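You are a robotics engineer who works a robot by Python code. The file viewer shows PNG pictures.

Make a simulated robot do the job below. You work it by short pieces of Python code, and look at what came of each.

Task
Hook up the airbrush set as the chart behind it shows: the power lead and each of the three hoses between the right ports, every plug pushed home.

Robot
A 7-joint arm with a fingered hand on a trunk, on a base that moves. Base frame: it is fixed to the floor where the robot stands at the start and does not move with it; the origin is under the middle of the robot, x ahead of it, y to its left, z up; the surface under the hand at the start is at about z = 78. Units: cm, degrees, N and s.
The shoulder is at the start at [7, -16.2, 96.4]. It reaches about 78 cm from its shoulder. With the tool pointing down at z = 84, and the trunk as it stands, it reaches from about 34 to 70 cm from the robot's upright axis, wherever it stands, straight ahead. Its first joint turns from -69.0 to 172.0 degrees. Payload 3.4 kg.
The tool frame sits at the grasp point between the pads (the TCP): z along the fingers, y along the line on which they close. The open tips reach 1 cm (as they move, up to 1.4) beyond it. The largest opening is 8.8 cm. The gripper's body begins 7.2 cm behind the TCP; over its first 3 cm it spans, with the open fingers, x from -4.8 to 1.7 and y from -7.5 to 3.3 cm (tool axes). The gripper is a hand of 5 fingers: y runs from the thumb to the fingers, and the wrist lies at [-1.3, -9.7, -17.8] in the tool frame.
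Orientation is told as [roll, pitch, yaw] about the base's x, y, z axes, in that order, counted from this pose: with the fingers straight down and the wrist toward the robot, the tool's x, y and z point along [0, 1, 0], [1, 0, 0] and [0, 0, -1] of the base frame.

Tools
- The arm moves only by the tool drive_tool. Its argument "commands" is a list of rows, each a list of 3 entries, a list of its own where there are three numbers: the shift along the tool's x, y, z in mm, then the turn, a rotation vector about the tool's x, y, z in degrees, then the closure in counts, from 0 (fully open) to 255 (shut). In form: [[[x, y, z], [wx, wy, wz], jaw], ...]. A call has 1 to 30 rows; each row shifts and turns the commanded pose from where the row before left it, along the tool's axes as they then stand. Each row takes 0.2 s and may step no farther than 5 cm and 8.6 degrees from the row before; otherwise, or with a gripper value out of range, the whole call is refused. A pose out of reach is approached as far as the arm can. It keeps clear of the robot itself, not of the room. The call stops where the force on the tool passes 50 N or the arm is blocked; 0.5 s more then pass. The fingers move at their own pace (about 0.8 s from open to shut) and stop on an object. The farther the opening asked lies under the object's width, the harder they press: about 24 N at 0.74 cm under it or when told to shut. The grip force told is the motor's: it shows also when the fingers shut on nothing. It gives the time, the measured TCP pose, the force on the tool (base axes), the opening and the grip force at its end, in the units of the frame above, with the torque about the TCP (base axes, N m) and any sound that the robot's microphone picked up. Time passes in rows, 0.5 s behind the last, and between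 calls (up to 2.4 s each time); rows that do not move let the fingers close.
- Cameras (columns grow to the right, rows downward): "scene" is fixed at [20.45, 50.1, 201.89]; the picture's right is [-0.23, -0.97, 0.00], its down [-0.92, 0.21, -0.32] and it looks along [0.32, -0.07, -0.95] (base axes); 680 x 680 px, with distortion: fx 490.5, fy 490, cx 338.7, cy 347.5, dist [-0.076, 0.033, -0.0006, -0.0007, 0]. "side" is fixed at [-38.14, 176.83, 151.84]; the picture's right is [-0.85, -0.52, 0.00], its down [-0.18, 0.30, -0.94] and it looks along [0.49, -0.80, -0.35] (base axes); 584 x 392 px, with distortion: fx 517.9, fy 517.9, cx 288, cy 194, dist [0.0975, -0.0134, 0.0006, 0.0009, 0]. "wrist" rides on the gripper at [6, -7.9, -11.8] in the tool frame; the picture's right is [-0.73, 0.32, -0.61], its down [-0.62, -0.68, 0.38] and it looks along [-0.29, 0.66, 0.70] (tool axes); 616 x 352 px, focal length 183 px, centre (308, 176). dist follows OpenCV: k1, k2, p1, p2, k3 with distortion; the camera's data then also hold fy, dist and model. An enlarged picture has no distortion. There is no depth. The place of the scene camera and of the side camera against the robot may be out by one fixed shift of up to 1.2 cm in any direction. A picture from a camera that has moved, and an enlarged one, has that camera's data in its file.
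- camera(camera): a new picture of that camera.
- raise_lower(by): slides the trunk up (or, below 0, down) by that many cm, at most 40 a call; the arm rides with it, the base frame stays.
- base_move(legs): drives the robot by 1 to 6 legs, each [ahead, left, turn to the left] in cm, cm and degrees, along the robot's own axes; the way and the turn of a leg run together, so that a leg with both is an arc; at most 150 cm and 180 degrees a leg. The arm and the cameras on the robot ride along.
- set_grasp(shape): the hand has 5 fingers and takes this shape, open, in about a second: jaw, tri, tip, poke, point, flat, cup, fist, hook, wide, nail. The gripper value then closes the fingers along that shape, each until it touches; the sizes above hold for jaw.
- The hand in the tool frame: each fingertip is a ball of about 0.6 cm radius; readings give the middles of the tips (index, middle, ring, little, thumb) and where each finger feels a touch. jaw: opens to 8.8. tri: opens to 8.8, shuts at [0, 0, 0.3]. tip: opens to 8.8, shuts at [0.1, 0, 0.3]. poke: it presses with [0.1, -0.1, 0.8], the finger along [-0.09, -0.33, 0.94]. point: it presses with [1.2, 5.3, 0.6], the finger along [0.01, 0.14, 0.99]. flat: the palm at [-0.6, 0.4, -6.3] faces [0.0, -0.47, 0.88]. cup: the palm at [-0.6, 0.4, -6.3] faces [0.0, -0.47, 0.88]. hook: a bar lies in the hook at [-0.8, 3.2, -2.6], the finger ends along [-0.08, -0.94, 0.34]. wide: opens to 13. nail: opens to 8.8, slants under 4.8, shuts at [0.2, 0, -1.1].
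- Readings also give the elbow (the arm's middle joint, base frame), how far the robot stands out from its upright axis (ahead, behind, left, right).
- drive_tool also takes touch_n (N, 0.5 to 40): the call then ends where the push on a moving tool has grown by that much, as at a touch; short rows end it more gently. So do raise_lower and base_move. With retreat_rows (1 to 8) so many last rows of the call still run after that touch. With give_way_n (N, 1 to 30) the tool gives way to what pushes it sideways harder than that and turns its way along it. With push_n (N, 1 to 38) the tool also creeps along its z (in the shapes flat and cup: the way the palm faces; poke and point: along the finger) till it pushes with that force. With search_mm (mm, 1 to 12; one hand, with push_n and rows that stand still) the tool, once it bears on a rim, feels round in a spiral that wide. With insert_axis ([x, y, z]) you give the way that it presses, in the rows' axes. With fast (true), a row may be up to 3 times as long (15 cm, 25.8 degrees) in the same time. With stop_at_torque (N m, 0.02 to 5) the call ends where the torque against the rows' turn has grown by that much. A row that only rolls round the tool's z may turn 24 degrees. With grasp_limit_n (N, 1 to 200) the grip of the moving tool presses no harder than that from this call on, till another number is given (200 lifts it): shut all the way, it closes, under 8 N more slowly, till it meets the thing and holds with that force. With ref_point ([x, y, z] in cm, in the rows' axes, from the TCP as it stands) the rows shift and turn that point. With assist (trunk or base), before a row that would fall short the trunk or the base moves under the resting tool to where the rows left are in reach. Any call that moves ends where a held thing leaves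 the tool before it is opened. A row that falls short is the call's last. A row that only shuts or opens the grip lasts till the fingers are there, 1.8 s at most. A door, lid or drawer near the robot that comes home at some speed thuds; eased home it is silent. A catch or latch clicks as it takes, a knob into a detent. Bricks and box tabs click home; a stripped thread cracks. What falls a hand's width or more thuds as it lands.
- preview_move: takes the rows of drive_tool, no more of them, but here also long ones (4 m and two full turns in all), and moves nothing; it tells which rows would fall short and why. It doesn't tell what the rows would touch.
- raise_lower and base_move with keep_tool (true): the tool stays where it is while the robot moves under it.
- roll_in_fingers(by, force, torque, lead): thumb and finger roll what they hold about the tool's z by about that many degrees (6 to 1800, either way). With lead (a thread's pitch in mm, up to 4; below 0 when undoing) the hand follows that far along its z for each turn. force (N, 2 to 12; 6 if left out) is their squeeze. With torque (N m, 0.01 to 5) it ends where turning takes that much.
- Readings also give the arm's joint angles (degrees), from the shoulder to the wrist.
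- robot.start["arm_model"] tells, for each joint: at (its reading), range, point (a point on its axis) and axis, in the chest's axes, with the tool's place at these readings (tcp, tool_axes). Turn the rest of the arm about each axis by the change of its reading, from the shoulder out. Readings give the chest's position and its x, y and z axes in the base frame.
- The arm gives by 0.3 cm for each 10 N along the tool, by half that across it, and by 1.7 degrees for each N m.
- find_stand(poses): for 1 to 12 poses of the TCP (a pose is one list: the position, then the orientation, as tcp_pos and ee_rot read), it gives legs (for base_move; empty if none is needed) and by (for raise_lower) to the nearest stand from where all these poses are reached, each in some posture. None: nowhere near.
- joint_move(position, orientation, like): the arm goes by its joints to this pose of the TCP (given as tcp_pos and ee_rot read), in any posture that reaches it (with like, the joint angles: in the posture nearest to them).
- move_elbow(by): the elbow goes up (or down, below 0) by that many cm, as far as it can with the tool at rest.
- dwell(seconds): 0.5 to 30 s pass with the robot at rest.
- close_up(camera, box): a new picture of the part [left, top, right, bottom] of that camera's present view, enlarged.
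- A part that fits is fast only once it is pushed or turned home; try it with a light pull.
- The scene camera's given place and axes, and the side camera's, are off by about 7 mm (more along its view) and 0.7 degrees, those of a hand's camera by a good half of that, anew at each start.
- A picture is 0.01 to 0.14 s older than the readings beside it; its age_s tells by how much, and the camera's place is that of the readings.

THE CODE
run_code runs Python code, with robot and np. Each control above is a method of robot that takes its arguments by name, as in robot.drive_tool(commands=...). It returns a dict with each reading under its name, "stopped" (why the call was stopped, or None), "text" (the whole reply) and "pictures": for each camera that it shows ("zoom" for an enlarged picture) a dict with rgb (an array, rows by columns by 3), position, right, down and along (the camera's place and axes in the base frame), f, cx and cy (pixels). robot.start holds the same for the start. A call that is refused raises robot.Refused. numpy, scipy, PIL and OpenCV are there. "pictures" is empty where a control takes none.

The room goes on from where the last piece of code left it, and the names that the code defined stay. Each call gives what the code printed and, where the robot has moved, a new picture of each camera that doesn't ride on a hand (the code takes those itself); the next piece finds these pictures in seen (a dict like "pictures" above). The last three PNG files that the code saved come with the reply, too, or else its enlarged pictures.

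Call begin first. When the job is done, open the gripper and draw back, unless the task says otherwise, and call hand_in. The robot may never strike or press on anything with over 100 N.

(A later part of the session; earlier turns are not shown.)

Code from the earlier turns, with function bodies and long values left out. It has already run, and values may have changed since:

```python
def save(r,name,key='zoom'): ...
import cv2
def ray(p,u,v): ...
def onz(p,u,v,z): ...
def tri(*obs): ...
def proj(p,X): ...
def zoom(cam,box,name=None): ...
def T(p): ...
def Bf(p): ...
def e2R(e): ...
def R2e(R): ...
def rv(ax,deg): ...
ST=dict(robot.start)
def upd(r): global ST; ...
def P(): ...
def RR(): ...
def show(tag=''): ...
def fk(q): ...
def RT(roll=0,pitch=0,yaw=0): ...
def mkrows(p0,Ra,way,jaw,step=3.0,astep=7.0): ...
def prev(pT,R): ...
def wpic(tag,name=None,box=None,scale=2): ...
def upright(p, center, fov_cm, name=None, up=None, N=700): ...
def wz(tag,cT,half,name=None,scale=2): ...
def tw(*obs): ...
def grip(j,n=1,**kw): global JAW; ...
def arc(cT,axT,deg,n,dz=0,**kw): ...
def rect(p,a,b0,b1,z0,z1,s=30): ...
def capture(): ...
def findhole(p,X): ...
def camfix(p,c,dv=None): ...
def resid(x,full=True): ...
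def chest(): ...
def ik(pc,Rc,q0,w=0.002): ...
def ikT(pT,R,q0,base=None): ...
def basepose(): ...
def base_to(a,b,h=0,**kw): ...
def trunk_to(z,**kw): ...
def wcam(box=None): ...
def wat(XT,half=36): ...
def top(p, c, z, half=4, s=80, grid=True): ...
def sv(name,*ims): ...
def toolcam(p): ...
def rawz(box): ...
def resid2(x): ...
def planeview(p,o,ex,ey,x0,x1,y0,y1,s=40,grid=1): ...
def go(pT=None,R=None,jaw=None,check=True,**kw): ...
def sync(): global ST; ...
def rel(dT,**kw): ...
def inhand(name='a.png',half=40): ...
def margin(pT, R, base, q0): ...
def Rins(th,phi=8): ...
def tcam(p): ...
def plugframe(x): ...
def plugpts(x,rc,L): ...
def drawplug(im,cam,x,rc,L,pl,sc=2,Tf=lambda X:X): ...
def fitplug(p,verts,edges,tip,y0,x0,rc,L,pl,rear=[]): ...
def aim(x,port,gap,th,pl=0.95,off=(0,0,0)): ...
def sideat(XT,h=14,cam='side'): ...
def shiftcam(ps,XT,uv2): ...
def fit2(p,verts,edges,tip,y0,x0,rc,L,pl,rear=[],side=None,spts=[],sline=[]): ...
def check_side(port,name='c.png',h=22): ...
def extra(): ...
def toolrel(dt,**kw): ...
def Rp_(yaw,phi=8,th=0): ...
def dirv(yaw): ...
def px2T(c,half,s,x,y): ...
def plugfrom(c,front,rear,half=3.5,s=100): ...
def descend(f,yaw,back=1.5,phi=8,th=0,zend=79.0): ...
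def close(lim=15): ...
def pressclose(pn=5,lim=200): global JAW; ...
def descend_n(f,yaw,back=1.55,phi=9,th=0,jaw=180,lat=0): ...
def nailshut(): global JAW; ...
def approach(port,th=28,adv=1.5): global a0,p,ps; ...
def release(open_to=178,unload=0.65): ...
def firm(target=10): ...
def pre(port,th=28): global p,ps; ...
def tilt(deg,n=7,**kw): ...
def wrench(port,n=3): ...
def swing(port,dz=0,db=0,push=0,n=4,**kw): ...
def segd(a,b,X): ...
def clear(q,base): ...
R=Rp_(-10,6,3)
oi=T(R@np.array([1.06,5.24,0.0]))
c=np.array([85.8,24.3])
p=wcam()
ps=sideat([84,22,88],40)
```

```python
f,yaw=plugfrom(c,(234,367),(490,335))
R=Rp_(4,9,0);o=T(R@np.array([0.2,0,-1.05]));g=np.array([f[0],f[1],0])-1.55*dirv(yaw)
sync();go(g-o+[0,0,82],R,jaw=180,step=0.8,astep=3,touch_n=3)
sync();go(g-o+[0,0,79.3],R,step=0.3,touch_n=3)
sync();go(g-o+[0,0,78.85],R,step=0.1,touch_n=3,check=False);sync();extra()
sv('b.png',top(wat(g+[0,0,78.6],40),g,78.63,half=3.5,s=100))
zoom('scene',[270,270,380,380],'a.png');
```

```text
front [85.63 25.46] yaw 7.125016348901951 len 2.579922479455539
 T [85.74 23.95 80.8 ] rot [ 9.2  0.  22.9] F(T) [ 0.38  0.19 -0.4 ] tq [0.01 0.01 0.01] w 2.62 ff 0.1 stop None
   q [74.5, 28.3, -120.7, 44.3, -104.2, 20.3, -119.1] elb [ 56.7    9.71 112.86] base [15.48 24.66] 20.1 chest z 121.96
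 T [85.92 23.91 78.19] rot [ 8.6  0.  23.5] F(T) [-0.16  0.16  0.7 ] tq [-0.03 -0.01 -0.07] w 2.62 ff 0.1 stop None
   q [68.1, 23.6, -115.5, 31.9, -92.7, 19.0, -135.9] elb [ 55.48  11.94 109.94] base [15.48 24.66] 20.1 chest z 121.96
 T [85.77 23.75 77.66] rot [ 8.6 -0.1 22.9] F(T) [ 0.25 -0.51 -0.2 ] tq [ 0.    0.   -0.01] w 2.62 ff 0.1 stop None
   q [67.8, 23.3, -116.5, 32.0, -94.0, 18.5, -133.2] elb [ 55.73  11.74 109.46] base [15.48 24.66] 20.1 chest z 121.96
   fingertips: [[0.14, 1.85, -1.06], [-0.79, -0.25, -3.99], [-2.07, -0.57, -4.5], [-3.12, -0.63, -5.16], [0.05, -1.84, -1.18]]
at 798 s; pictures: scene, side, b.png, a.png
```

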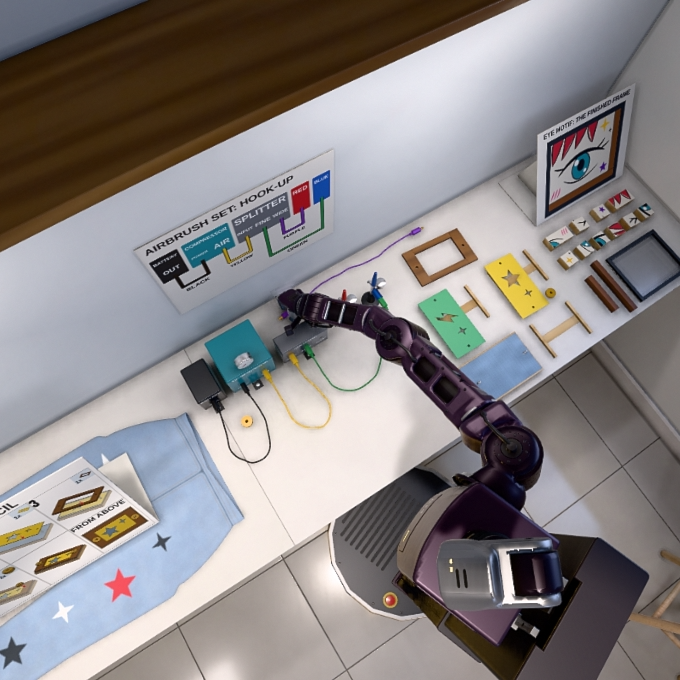

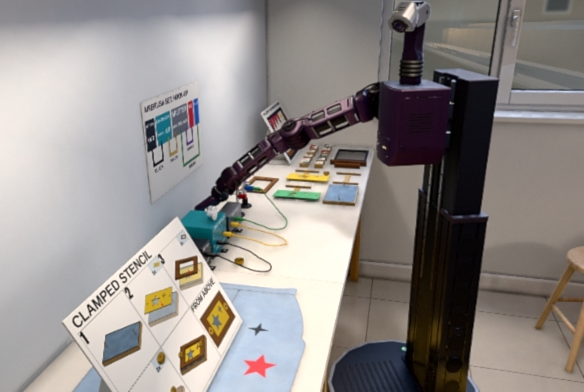

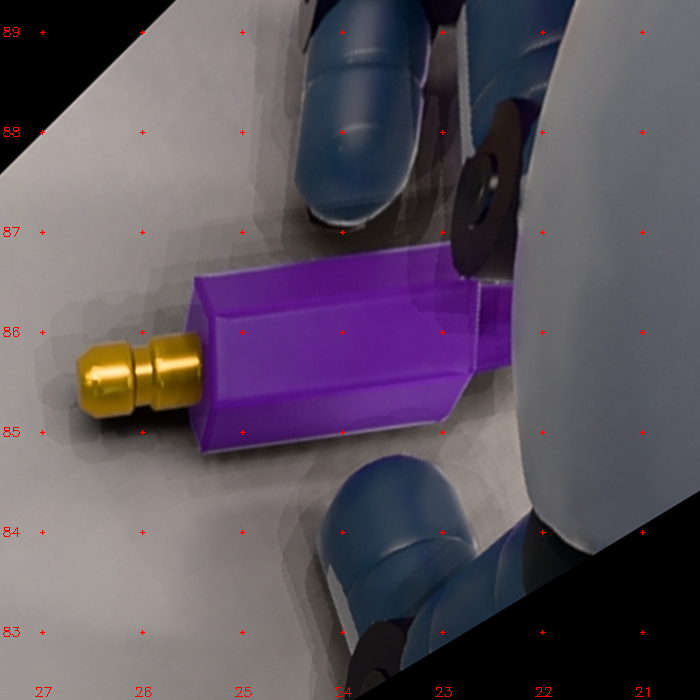

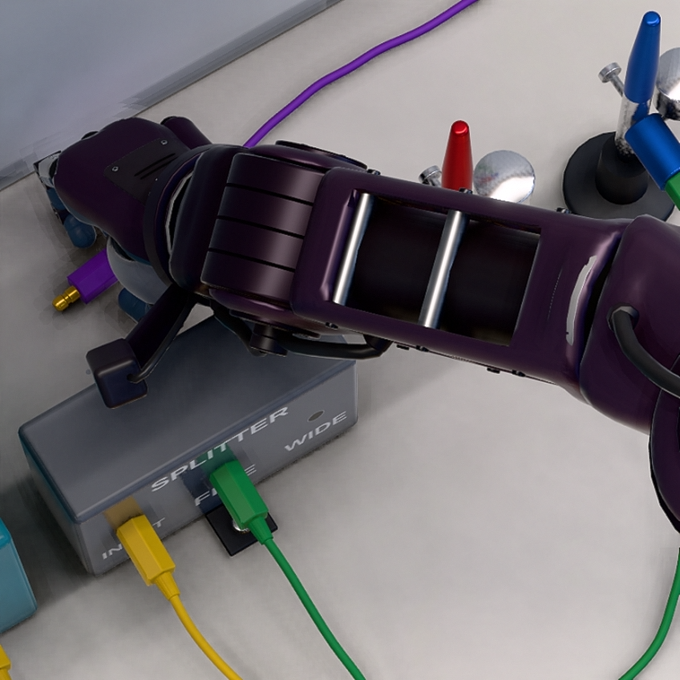

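```python
nailshut();firm(11)
sync();go([85.6,23,85],step=0.8,touch_n=4)
go([85.5,19,95],Rp_(5,9,0),step=1,touch_n=4);extra()
p=inhand('b.png')
ps=sideat([84,10,90],50);sv('c.png',cv2.resize(ps['rgb'],None,fx=1.5,fy=1.5))
```

```text
T [85.71 24.01 77.54] rot [ 8.7 -0.2 22.9] F(T) [ 0.4 -1.3  3.2] tq [ 0.01 -0.01 -0.02] w 2.54 ff 0.0 stop None
   q [67.0, 22.6, -115.3, 30.1, -92.3, 18.5, -136.0] elb [ 55.55  12.26 109.08] base [15.48 24.66] 20.1 chest z 121.89
   mean force: [0.18, -0.24, 2.39]
   fingertips: [[0.1, 1.89, -0.98], [-0.79, -0.25, -3.99], [-2.07, -0.57, -4.5], [-3.12, -0.63, -5.16], [0.23, -1.92, -1.12]]
   touch: [[-0.05, 1.56, -0.5], -, -, -, [-0.23, -1.6, -0.45]]
 T [85.9  23.87 77.46] rot [ 8.6 -0.2 22.9] F(T) [-0.41 -0.28  2.9 ] tq [-0.01  0.    0.04] w 1.03 ff 5.0 stop None
   q [66.7, 22.4, -114.9, 29.5, -91.8, 18.6, -137.0] elb [ 55.31  11.97 109.2 ] base [15.48 24.66] 20.1 chest z 121.89
   mean force: [0.0, 0.06, 2.83]
   fingertips: [[0.28, 0.87, -1.08], [-0.84, -0.26, -4.76], [-2.08, -0.58, -5.17], [-3.04, -0.58, -5.68], [0.23, -1.36, -1.23]]
   touch: [[0.2, 0.74, -1.02], -, -, -, [0.14, -0.86, -0.97]]
 T [85.75 24.05 78.98] rot [ 8.6 -0.2 22.9] F(T) [-0.28  0.41 -0.2 ] tq [-0.03 -0.01 -0.03] w 1.0 ff 3.2 stop None
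   q [70.7, 25.1, -119.1, 37.0, -98.6, 19.1, -126.3] elb [ 56.14  11.44 111.09] base [15.48 24.66] 20.1 chest z 121.9
   mean force: [-0.34, 0.53, -0.47]
   fingertips: [[0.34, 1.05, -0.99], [-0.78, -0.3, -4.6], [-2.14, -0.55, -5.17], [-3.07, -0.55, -5.73], [0.23, -1.36, -1.23]]
   touch: [[0.24, 0.64, -1.19], -, -, -, [0.19, -0.85, -1.05]]
 T [85.74 24.06 78.97] rot [ 8.6 -0.1 22.9] F(T) [-0.43  1.21 -0.2 ] tq [-0.01  0.    0.02] w 1.01 ff 3.6 stop None
   q [70.6, 25.1, -119.1, 37.0, -98.5, 19.1, -126.4] elb [ 56.14  11.44 111.09] base [15.48 24.66] 20.1 chest z 121.91
   mean force: [-0.05, -0.03, -0.16]
   fingertips: [[0.34, 1.05, -0.99], [-0.8, -0.27, -4.56], [-2.14, -0.55, -5.17], [-3.07, -0.55, -5.73], [0.23, -1.36, -1.23]]
   touch: [[0.27, 0.62, -1.27], -, -, -, [0.21, -0.89, -1.08]]
 T [85.73 24.06 78.97] rot [ 8.6 -0.1 22.9] F(T) [ 0.85 -0.29 -0.7 ] tq [-0.02 -0.03 -0.02] w 0.96 ff 4.4 stop None
   q [70.6, 25.1, -119.1, 37.0, -98.5, 19.1, -126.4] elb [ 56.14  11.44 111.09] base [15.48 24.66] 20.1 chest z 121.91
   mean force: [0.54, -0.06, -0.37]
   fingertips: [[0.27, 0.92, -1.11], [-0.74, -0.36, -4.68], [-2.09, -0.47, -5.34], [-3.08, -0.46, -5.78], [0.22, -1.28, -1.1]]
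   touch: [[0.32, 0.45, -1.19], -, -, -, [0.2, -0.92, -0.98]]
 T [85.73 24.06 78.97] rot [ 8.6 -0.1 22.9] F(T) [-0.09  0.35 -0.6 ] tq [-0.02  0.01 -0.01] w 0.91 ff 6.0 stop None
   q [70.6, 25.1, -119.1, 37.0, -98.5, 19.1, -126.4] elb [ 56.14  11.44 111.09] base [15.48 24.66] 20.1 chest z 121.91
   mean force: [-0.02, 0.06, -0.18]
   fingertips: [[0.27, 0.92, -1.11], [-0.78, -0.2, -4.95], [-2.09, -0.34, -5.52], [-3.08, -0.38, -5.97], [0.19, -1.25, -1.18]]
   touch: [[0.29, 0.5, -1.17], -, -, -, [0.19, -0.93, -1.02]]
 T [85.73 24.06 78.97] rot [ 8.6 -0.1 22.9] F(T) [ 0.76 -0.26 -0.5 ] tq [-0.01  0.03 -0.01] w 0.85 ff 8.6 stop None
   q [70.6, 25.1, -119.1, 37.0, -98.5, 19.1, -126.4] elb [ 56.14  11.44 111.09] base [15.48 24.66] 20.1 chest z 121.91
   mean force: [0.39, -0.52, -0.32]
   fingertips: [[0.31, 0.81, -1.1], [-0.65, -0.22, -5.11], [-2.09, -0.34, -5.52], [-3.08, -0.38, -5.97], [0.19, -1.25, -1.18]]
   touch: [[0.33, 0.46, -1.2], -, -, -, [0.24, -0.98, -1.01]]
 T [85.73 24.06 78.97] rot [ 8.6 -0.1 22.9] F(T) [-0.07 -0.19  0.7 ] tq [0.02 0.   0.04] w 0.74 ff 9.9 stop None
   q [70.6, 25.1, -119.1, 37.0, -98.5, 19.1, -126.4] elb [ 56.14  11.44 111.09] base [15.48 24.66] 20.1 chest z 121.91
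   mean force: [-0.12, 0.04, -0.03]
   fingertips: [[0.3, 0.75, -1.02], [-0.65, -0.22, -5.11], [-2.09, -0.34, -5.52], [-3.08, -0.38, -5.97], [0.19, -1.25, -1.18]]
   touch: [[0.35, 0.47, -1.08], -, -, -, [0.26, -0.94, -1.01]]
 T [85.74 24.06 78.97] rot [ 8.6 -0.1 22.9] F(T) [-0.32  0.   -0.1 ] tq [-0.02 -0.    0.01] w 0.68 ff 10.8 stop None
   q [70.6, 25.1, -119.1, 37.0, -98.5, 19.1, -126.4] elb [ 56.14  11.44 111.09] base [15.48 24.66] 20.1 chest z 121.91
   mean force: [-0.07, -0.15, -0.36]
   fingertips: [[0.39, 0.79, -0.99], [-0.65, -0.22, -5.11], [-2.09, -0.34, -5.52], [-3.08, -0.38, -5.97], [0.19, -1.34, -1.07]]
   touch: [[0.38, 0.57, -1.16], -, -, -, [0.33, -0.9, -0.98]]
 T [85.4  23.04 84.92] rot [ 8.6 -0.2 22.9] F(T) [ 0.41  0.28 -1.2 ] tq [-0.02  0.01 -0.04] w 0.69 ff 10.2 stop None
   q [81.6, 34.1, -122.2, 56.4, -111.2, 24.9, -111.7] elb [ 57.11   6.68 116.37] base [15.48 24.66] 20.1 chest z 121.91
 T [85.5  19.14 95.02] rot [ 9.5  0.  23.9] F(T) [-1.53 -0.74 -0.7 ] tq [-0.03  0.02  0.01] w 0.65 ff 11.0 stop None
   q [94.7, 45.9, -121.6, 70.0, -103.4, 32.2, -122.6] elb [ 55.96   0.8  122.64] base [15.48 24.66] 20.1 chest z 122.56
   fingertips: [[0.37, 0.77, -0.94], [-0.65, -0.22, -5.11], [-2.09, -0.34, -5.52], [-3.08, -0.38, -5.97], [0.39, -1.4, -1.09]]
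   touch: [[0.34, 0.46, -1.1], -, -, -, [0.41, -0.92, -1.06]]
at 816 s; pictures: scene, side, b.png, c.png
```

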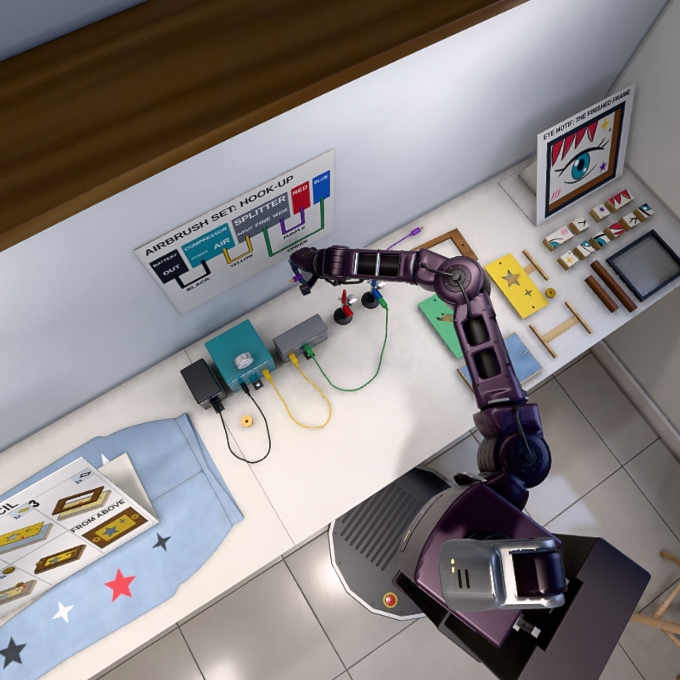

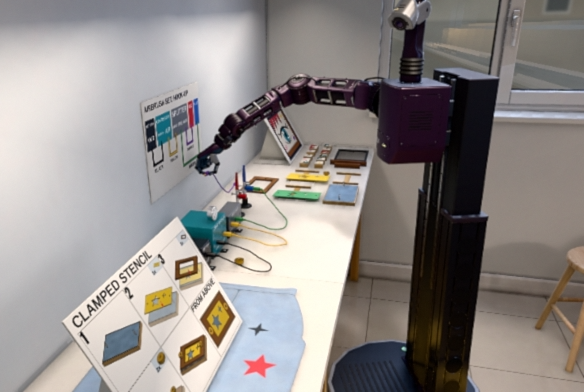

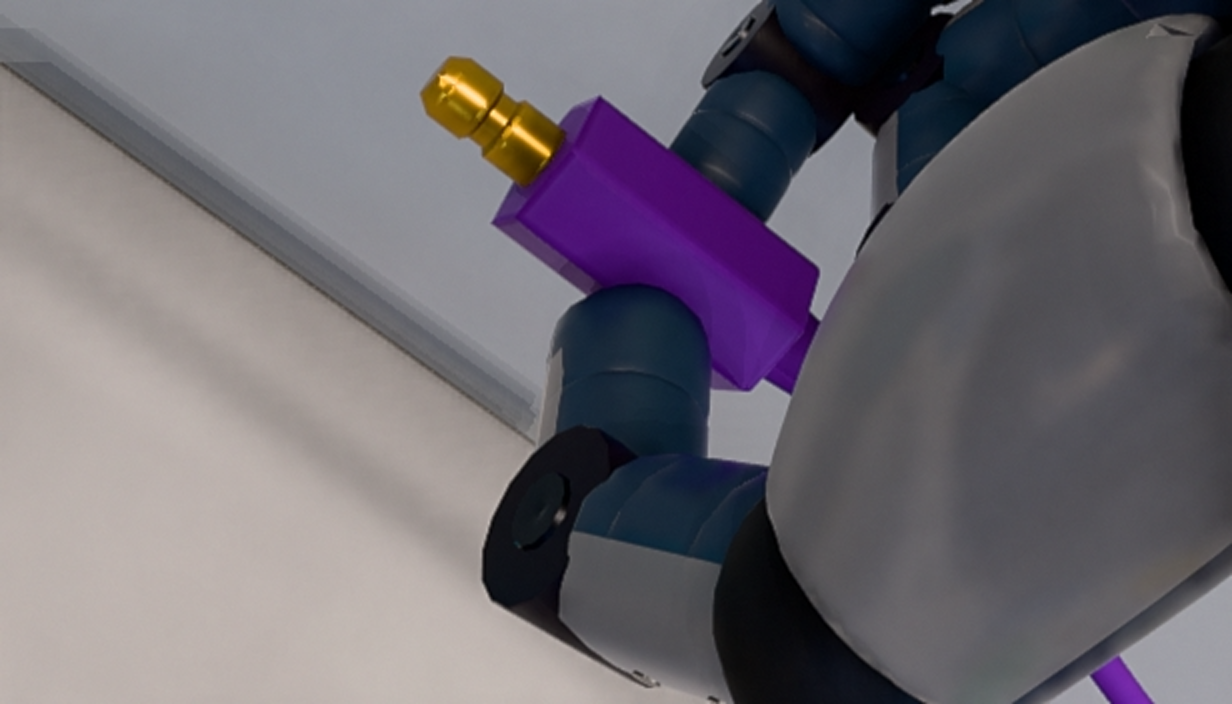

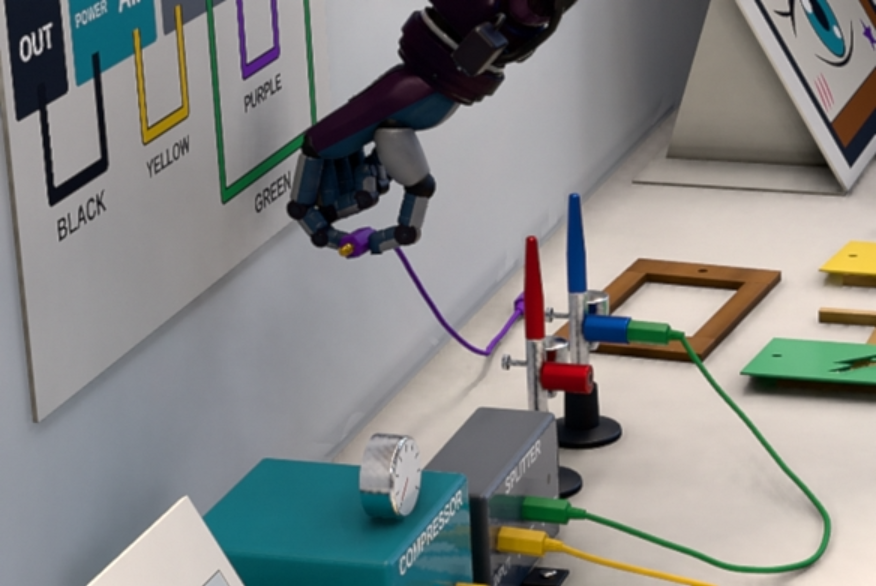

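```python
rel([-1.2,-2,2],step=1,touch_n=4)
upd(robot.raise_lower(by=9,touch_n=5));show()
base_to(15.4,16,20,touch_n=6)
upd(robot.raise_lower(by=9,touch_n=5));show()
base_to(15.4,6,20,touch_n=6)
upd(robot.raise_lower(by=3.5,touch_n=5));show();extra()
ps=sideat([84,-5,100],75);sv('c.png',cv2.resize(ps['rgb'],None,fx=1.5,fy=1.5))
p=wcam();sv('a.png',cv2.resize(p['rgb'],None,fx=1.5,fy=1.5))
```

```text
T [84.28 16.91 96.95] rot [ 9.5  0.  23.9] F(T) [-0.06  0.13 -0.3 ] tq [-0.03  0.02  0.  ] w 0.66 ff 10.4 stop None
   q [98.3, 50.9, -121.9, 76.1, -104.8, 34.4, -122.5] elb [ 54.64  -1.65 124.2 ] base [15.48 24.66] 20.1 chest z 122.57
 T [ 84.22  17.04 105.94] rot [ 9.5  0.  23.9] F(T) [ 0.35  0.41 -0.7 ] tq [ 0.04  0.04 -0.01] w 0.65 ff 10.6 stop None
   q [98.4, 51.1, -121.6, 76.4, -104.9, 34.7, -122.4] elb [ 54.88  -1.75 133.26] base [15.48 24.66] 20.1 chest z 131.4
base T [ 84.22   8.45 106.  ] rot [ 9.5  0.  23.9] F(T) [0.44 0.06 0.1 ] tq [-0.01  0.   -0.04] w 0.65 ff 11.0 stop None
   q [98.4, 51.0, -121.6, 76.4, -104.9, 34.8, -122.5] elb [ 54.65 -10.56 132.96] base [14.88 16.09] 19.9 chest z 131.46
 T [ 84.11   8.37 114.93] rot [ 9.5  0.  23.9] F(T) [ 0.48  0.47 -0.3 ] tq [ 0.01 -0.    0.  ] w 0.65 ff 10.4 stop None
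   q [98.4, 51.0, -121.5, 76.4, -104.9, 34.9, -122.5] elb [ 54.54 -10.37 141.93] base [14.87 16.11] 19.9 chest z 140.22
base T [ 84.93  -1.5  114.83] rot [ 9.5  0.  23.9] F(T) [ 0.03  0.09 -0.3 ] tq [-0.   -0.01 -0.01] w 0.72 ff 11.0 stop None
   q [98.4, 51.1, -121.5, 76.4, -104.8, 34.9, -122.6] elb [ 55.13 -20.32 141.91] base [15.64  6.17] 20.0 chest z 140.35
 T [ 84.67  -1.5  118.34] rot [ 9.5  0.1 23.8] F(T) [-0.28  0.73  0.3 ] tq [0.03 0.01 0.  ] w 0.72 ff 10.4 stop None
   q [98.3, 51.1, -121.2, 76.5, -105.0, 35.1, -122.5] elb [ 55.12 -20.35 145.28] base [15.64  6.17] 20.0 chest z 143.76
   fingertips: [[0.42, 0.7, -1.12], [-0.65, -0.22, -5.11], [-2.09, -0.34, -5.52], [-3.08, -0.38, -5.97], [0.31, -1.18, -1.17]]
   touch: [[0.28, 0.48, -1.18], -, -, -, [0.21, -0.76, -1.04]]
at 839 s; pictures: scene, side, c.png, a.png
```

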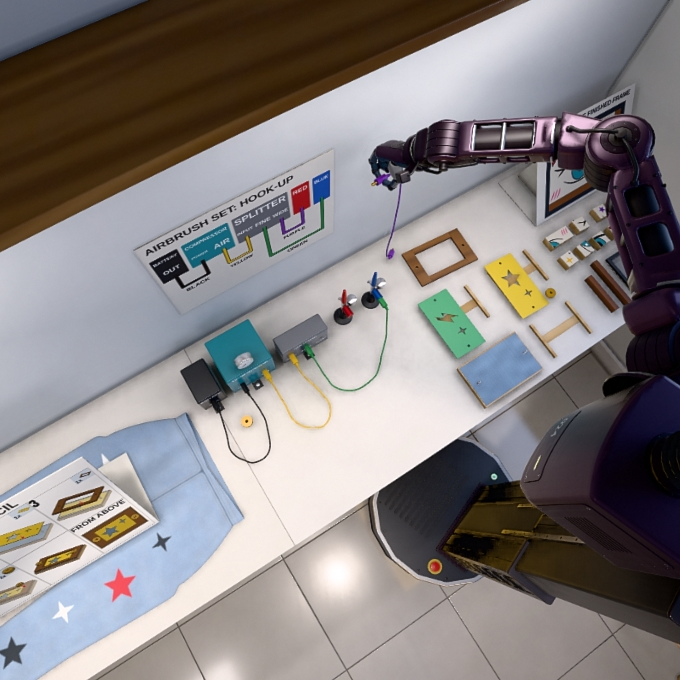

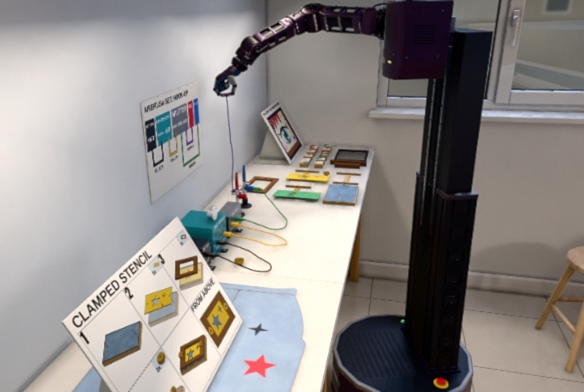

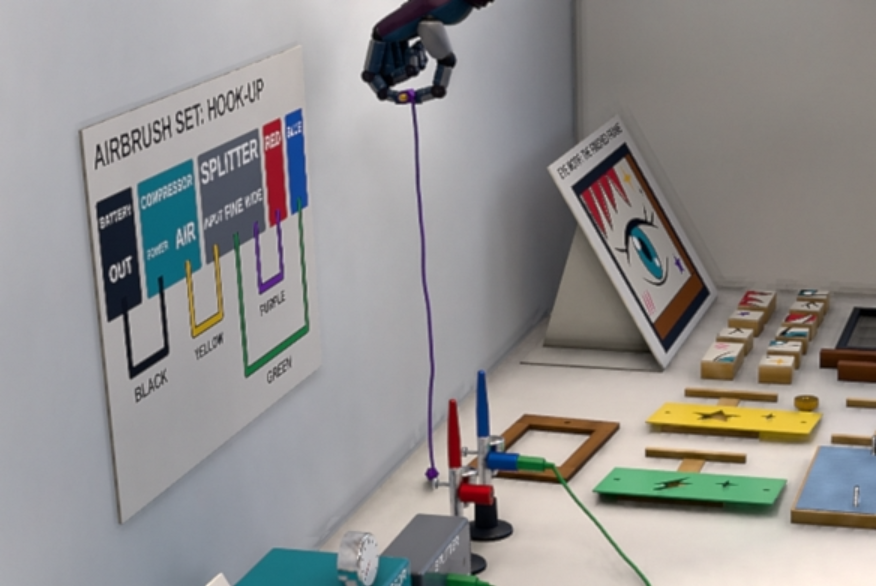

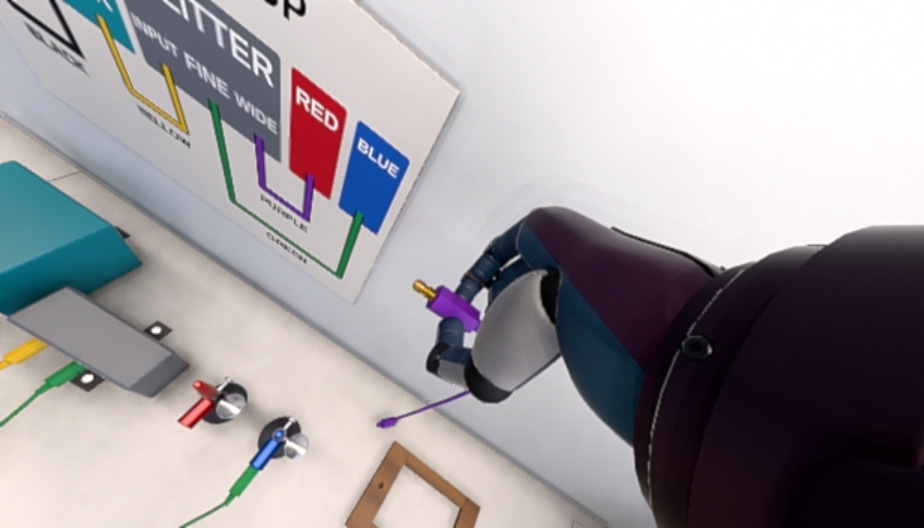

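```python
rel([-0.5,0,4],step=0.3,touch_n=5)
rel([-1,0,5],step=0.4,touch_n=5)
print(T(onz(wcam(),0,0,78)))
base_to(-5,6,20,touch_n=6);extra()
ps=sideat([62,-5,100],85);sv('c.png',cv2.resize(ps['rgb'],None,fx=1.5,fy=1.5))
p=inhand('b.png')
```

```text
T [ 84.22  -1.45 122.41] rot [ 9.5  0.  23.9] F(T) [-0.03 -0.09 -0.3 ] tq [-0.   -0.01 -0.03] w 0.72 ff 10.6 stop None
   q [103.4, 53.4, -119.9, 80.4, -103.2, 40.6, -124.1] elb [ 54.54 -21.63 147.27] base [15.64  6.17] 20.0 chest z 143.75
 T [ 83.09  -1.45 127.46] rot [ 9.5  0.  23.9] F(T) [0.33 1.26 0.  ] tq [-0.01  0.01 -0.02] w 0.72 ff 10.5 stop None
   q [109.6, 55.6, -117.9, 84.9, -101.3, 47.8, -125.2] elb [ 53.6  -22.94 149.01] base [15.64  6.17] 20.0 chest z 143.75
[111.59 105.24  78.  ]
base T [ 62.71  -1.8  127.47] rot [ 9.5  0.  23.8] F(T) [-0.03 -0.09  0.1 ] tq [-0.02  0.02 -0.01] w 0.67 ff 10.8 stop None
   q [109.6, 55.6, -117.9, 84.8, -101.3, 47.8, -125.3] elb [ 33.28 -22.84 149.17] base [-4.79  5.78] 19.9 chest z 143.74
   fingertips: [[0.39, 0.88, -1.08], [-0.65, -0.22, -5.11], [-2.09, -0.34, -5.52], [-3.08, -0.38, -5.97], [0.44, -1.21, -1.2]]
   touch: [[0.35, 0.48, -1.12], -, -, -, [0.42, -0.82, -1.03]]
at 855 s; pictures: scene, side, c.png, b.png
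```

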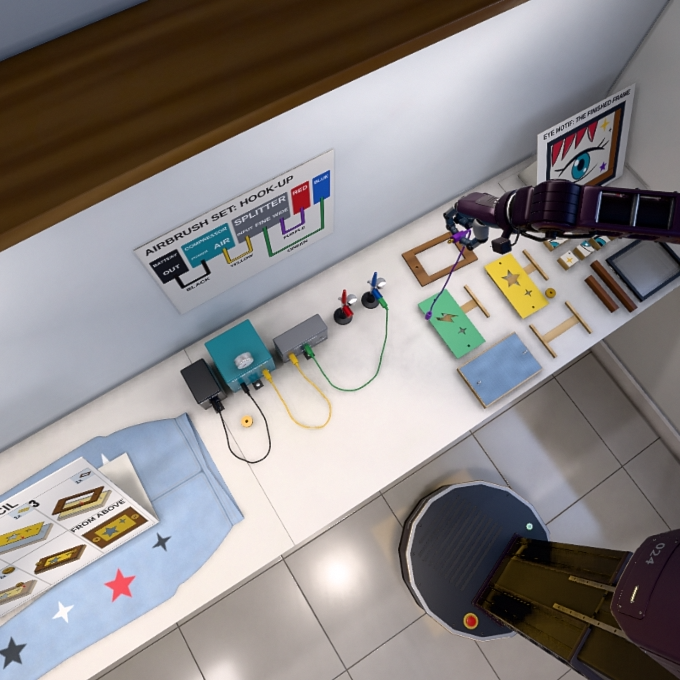

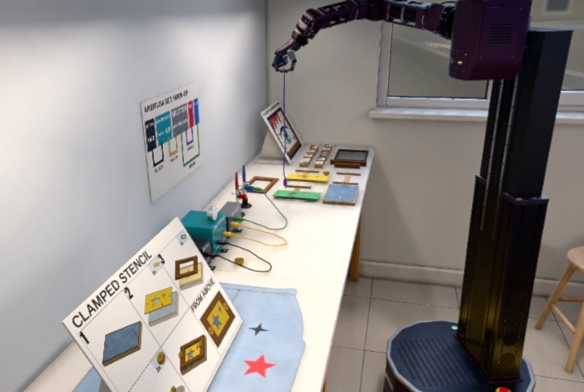

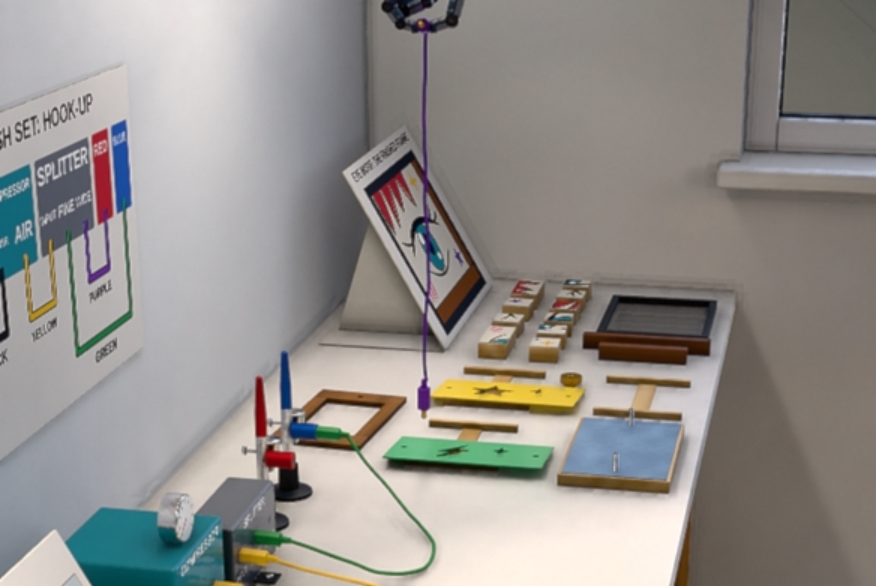

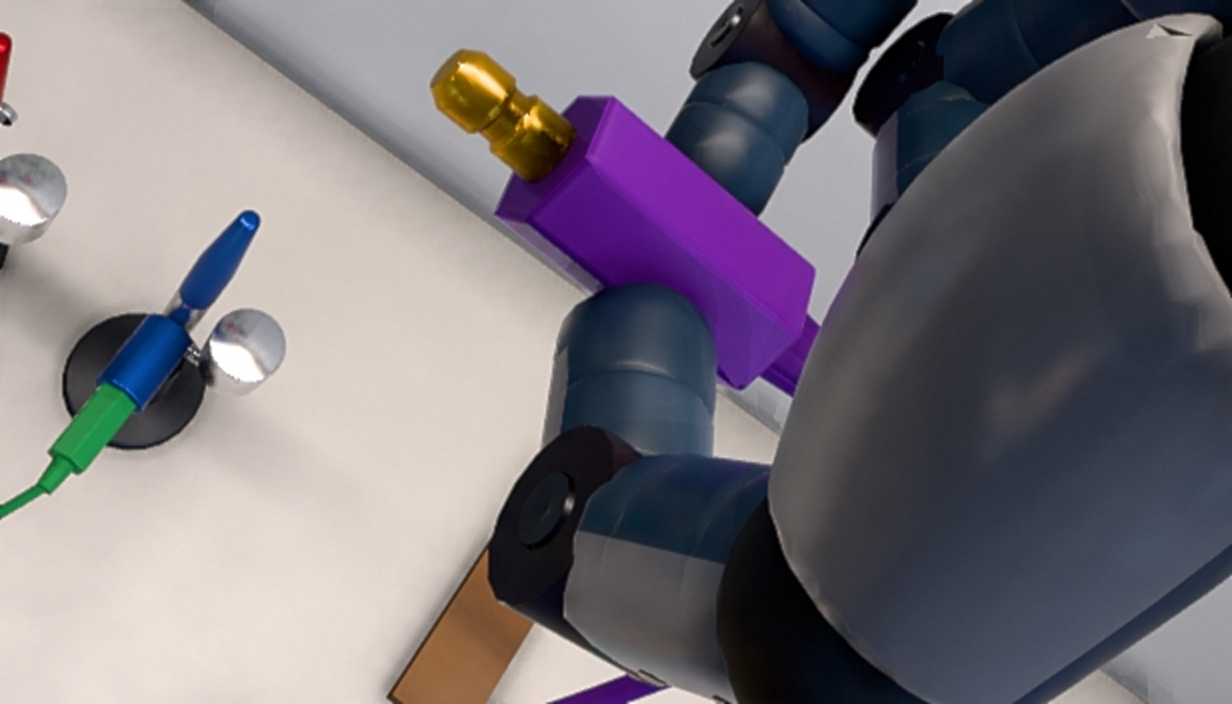

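```python
base_to(-4,14,20,touch_n=6)
sync();go([48.5,10.5,126],Rp_(-30,9,10),step=0.45,astep=1.2,touch_n=5)
upd(robot.raise_lower(by=-3.5,touch_n=5));show();extra()
pz=zoom('scene',[350,320,510,480],'a.png')
ps=sideat([44,6,84],25);sv('c.png',ps['rgb'])
p=inhand('b.png')
```

```text
base T [ 63.39   6.5  127.63] rot [ 9.6  0.  23.8] F(T) [-0.47  0.16 -0.3 ] tq [-0.01  0.01  0.  ] w 0.71 ff 10.8 stop None
   q [109.6, 55.7, -117.9, 84.8, -101.2, 47.8, -125.4] elb [ 33.77 -14.37 149.08] base [-4.34 14.02] 20.1 chest z 143.72
 T [ 48.49  10.69 126.03] rot [  8.8   9.7 -10.8] F(T) [ 0.13  0.06 -0.4 ] tq [-0.   -0.01  0.02] w 0.66 ff 10.5 stop None
   q [120.1, 51.6, -126.4, 119.1, -108.6, 75.8, -58.2] elb [ 33.7  -13.18 152.63] base [-4.33 14.01] 20.1 chest z 143.74
 T [ 48.43  10.57 122.58] rot [  8.8   9.7 -10.6] F(T) [0.19 0.25 0.1 ] tq [-0.04  0.    0.01] w 0.67 ff 10.4 stop None
   q [120.7, 51.4, -127.0, 119.2, -108.4, 75.5, -58.1] elb [ 33.71 -13.32 149.5 ] base [-4.33 14.01] 20.1 chest z 140.16
   fingertips: [[0.44, 0.82, -0.96], [-0.65, -0.22, -5.11], [-2.09, -0.34, -5.52], [-3.08, -0.38, -5.97], [0.19, -1.27, -1.16]]
   touch: [[0.4, 0.57, -1.18], -, -, -, [0.29, -0.76, -1.01]]
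at 872 s; pictures: scene, side, a.png, c.png, b.png
```

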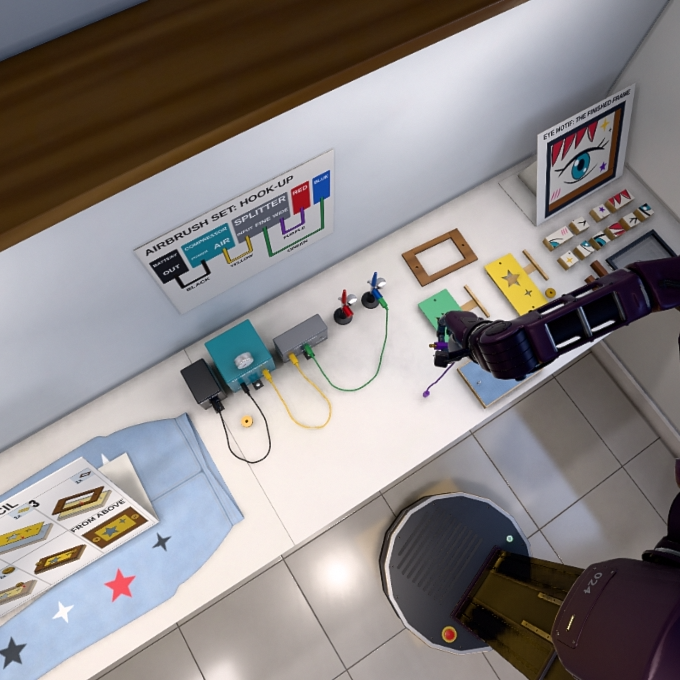

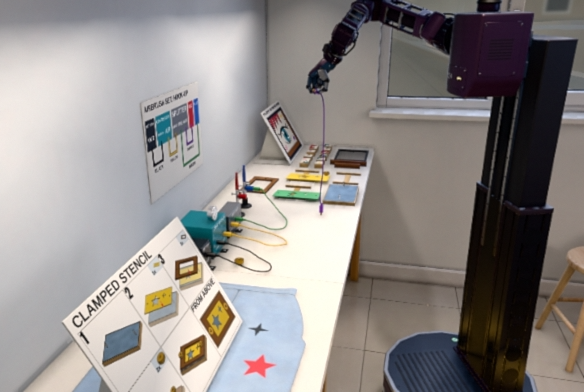

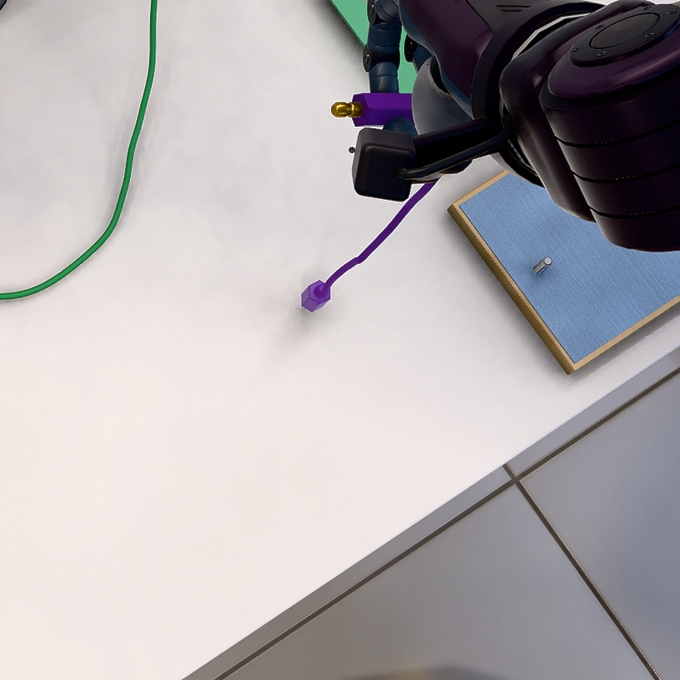

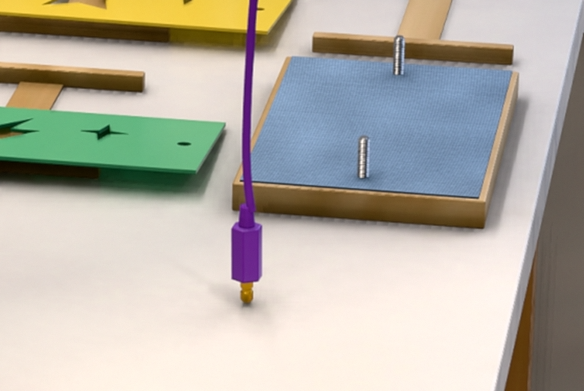

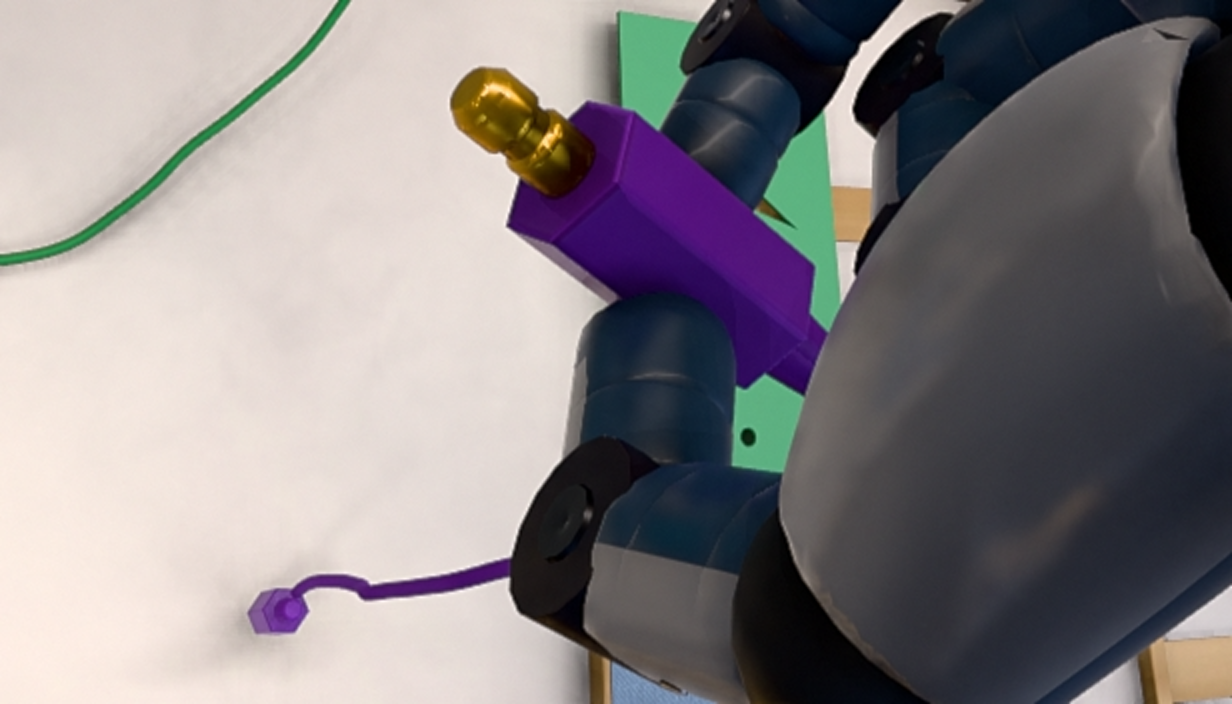

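```python
rel([0,1,-1.0],step=0.3,touch_n=5)
rel([0,4,-1.0],step=0.5,touch_n=5)
rel([0,4,-2.2],step=0.5,touch_n=5)
rel([0,3,-3.5],step=0.6,touch_n=5)
upd(robot.raise_lower(by=-5));show()
base_to(-3,19,20,touch_n=6)
upd(robot.raise_lower(by=-7));show()
base_to(-1,22,20,touch_n=6)
upd(robot.raise_lower(by=-7));show()
base_to(4,19,26,keep_tool=True)
pz=zoom('scene',[290,320,490,520],'a.png')
ps=sideat([50,20,86],45);sv('c.png',cv2.resize(ps['rgb'],None,fx=1.5,fy=1.5))
```

```text
T [ 48.59  11.5  121.55] rot [  8.7   9.7 -10.7] F(T) [ 0.19 -0.07 -0.5 ] tq [0.03 0.03 0.  ] w 0.66 ff 11.1 stop None
   q [118.6, 49.4, -126.8, 118.3, -109.5, 74.8, -56.1] elb [ 34.19 -12.09 149.28] base [-4.33 14.01] 20.1 chest z 140.17
 T [ 48.55  15.64 120.52] rot [  8.6   9.7 -10.7] F(T) [-0.29 -0.53  0.1 ] tq [-0.   -0.03  0.  ] w 0.66 ff 11.4 stop None
   q [114.7, 41.8, -124.4, 114.9, -108.8, 74.9, -51.4] elb [ 35.76  -8.37 148.98] base [-4.33 14.01] 20.1 chest z 140.18
 T [ 48.65  19.63 118.21] rot [  8.6   9.7 -10.7] F(T) [0.22 0.35 0.4 ] tq [ 0.01 -0.01  0.03] w 0.66 ff 11.1 stop None
   q [110.0, 34.0, -123.9, 109.8, -109.6, 73.5, -47.2] elb [ 37.42  -3.81 148.16] base [-4.33 14.01] 20.1 chest z 140.56
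 T [ 48.55  22.78 114.7 ] rot [  8.8   9.7 -10.7] F(T) [ 1.04 -0.04 -0.4 ] tq [-0.01 -0.01 -0.03] w 0.66 ff 10.7 stop None
   q [104.2, 27.8, -123.6, 104.4, -112.1, 72.2, -43.8] elb [ 38.41  -0.48 145.88] base [-4.33 14.01] 20.1 chest z 140.56
 T [ 48.5   22.54 109.94] rot [  8.9   9.6 -10.8] F(T) [-0.09  0.03 -0.2 ] tq [ 0.   -0.02  0.  ] w 0.66 ff 10.5 stop None
   q [105.0, 27.7, -124.2, 104.7, -111.7, 71.8, -43.6] elb [ 38.48  -0.75 140.95] base [-4.33 14.01] 20.1 chest z 135.35
base T [ 49.91  27.72 109.7 ] rot [  8.6   9.7 -10.8] F(T) [ 0.83  0.88 -0.3 ] tq [-0.04  0.   -0.02] w 0.66 ff 11.2 stop None
   q [105.0, 27.8, -124.2, 104.7, -111.7, 71.8, -43.7] elb [ 39.65   4.49 141.1 ] base [-2.79 19.65] 20.3 chest z 135.35
 T [ 49.92  27.68 102.91] rot [  8.8   9.7 -10.7] F(T) [-0.06  0.44 -0.1 ] tq [0.03 0.01 0.03] w 0.66 ff 10.5 stop None
   q [105.1, 27.7, -124.3, 104.5, -111.5, 71.7, -43.9] elb [ 39.43   4.62 134.21] base [-2.8  19.62] 20.3 chest z 128.3
base T [ 51.66  30.19 102.85] rot [  8.8   9.8 -10.8] F(T) [0.57 0.44 0.1 ] tq [ 0.01  0.02 -0.01] w 0.66 ff 10.6 stop None
   q [105.1, 27.7, -124.3, 104.5, -111.5, 71.7, -43.8] elb [ 41.38   6.77 134.23] base [-1.16 21.53] 20.2 chest z 128.19
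 T [51.75 30.11 95.86] rot [  8.7   9.7 -10.7] F(T) [ 0.66 -0.86 -0.8 ] tq [ 0.02 -0.01 -0.02] w 0.66 ff 11.2 stop None
   q [105.4, 27.6, -124.4, 104.6, -111.2, 71.6, -43.8] elb [ 41.4    6.91 127.21] base [-1.16 21.53] 20.2 chest z 121.08
base T [51.8  29.98 95.82] rot [  8.8   9.6 -10.6] F(T) [-0.51 -0.56 -0.1 ] tq [-0.02  0.03  0.04] w 0.63 ff 10.6 stop None
   q [106.1, 30.3, -124.5, 116.1, -112.9, 77.8, -30.9] elb [ 47.72   7.26 127.37] base [ 4.04 19.05] 26.0 chest z 121.19
at 893 s; pictures: scene, side, a.png, c.png
```

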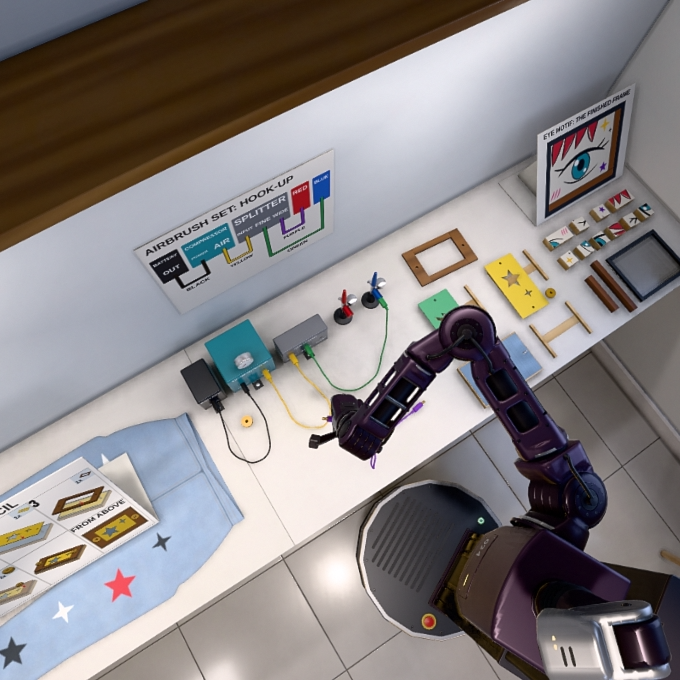

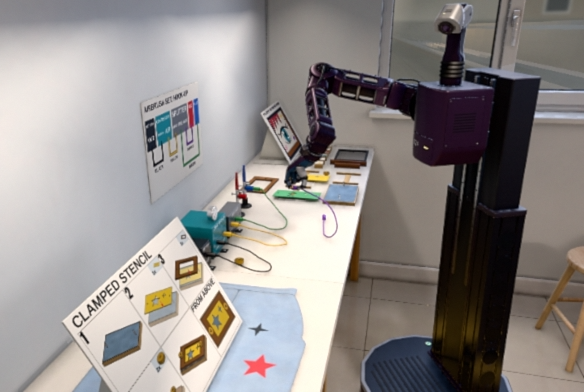

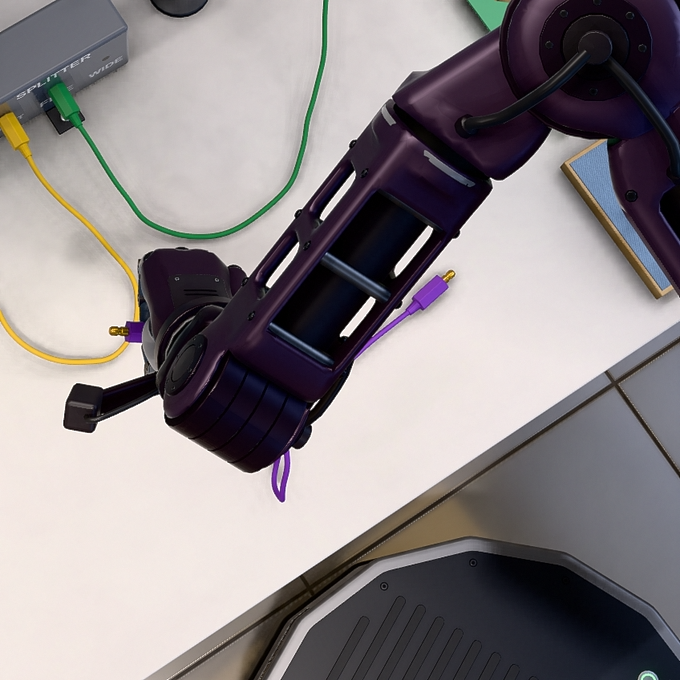

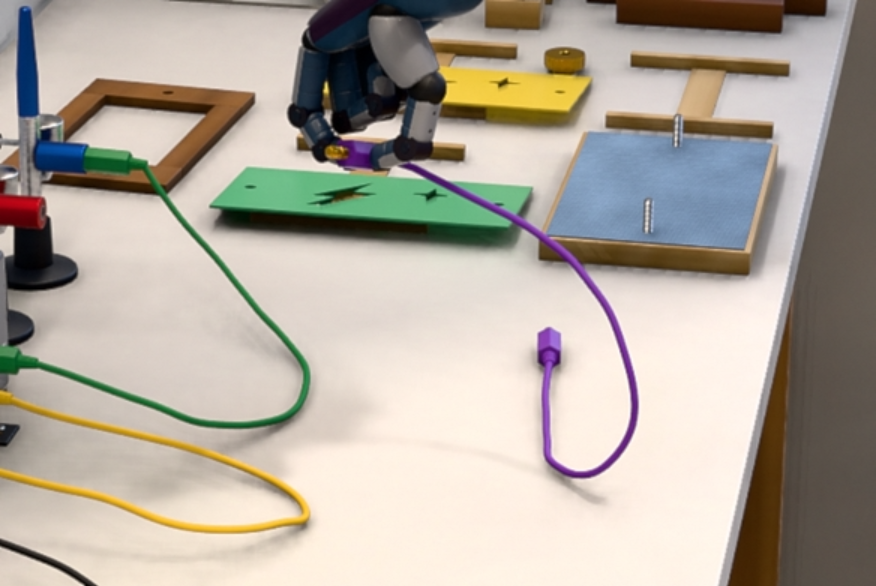

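```python
sync();go([58,24,89],Rp_(-70,9,15),step=1,astep=4,touch_n=5)
go([65,17,83],Rp_(-90,9,10),step=1,astep=4,touch_n=5);extra()
sync();p=inhand();ps=check_side('WIDE',h=30)
pz=zoom('scene',[290,300,490,500],'b.png')
```

```text
T [57.9  24.   88.85] rot [  8.7  15.  -51.3] F(T) [-0.16 -0.47 -0.4 ] tq [ 0.01 -0.01  0.  ] w 0.67 ff 11.1 stop None
   q [99.2, 32.0, -130.9, 97.0, -101.4, 72.2, -12.0] elb [ 48.25   6.71 123.76] base [ 4.04 19.05] 26.0 chest z 121.16
 T [64.95 17.2  83.11] rot [  9.1  10.2 -71.1] F(T) [-0.16 -0.16  0.  ] tq [ 0.   -0.05  0.  ] w 0.66 ff 10.9 stop None
   q [86.1, 30.0, -130.4, 68.2, -96.2, 71.3, -15.9] elb [ 48.08   7.49 118.57] base [ 4.04 19.05] 26.0 chest z 122.07
   fingertips: [[0.44, 0.82, -0.96], [-0.65, -0.22, -5.11], [-2.09, -0.34, -5.52], [-3.08, -0.38, -5.97], [0.39, -1.19, -1.21]]
   touch: [[0.43, 0.55, -1.04], -, -, -, [0.36, -0.7, -1.1]]
at 903 s; pictures: scene, side, a.png, c.png, b.png
```

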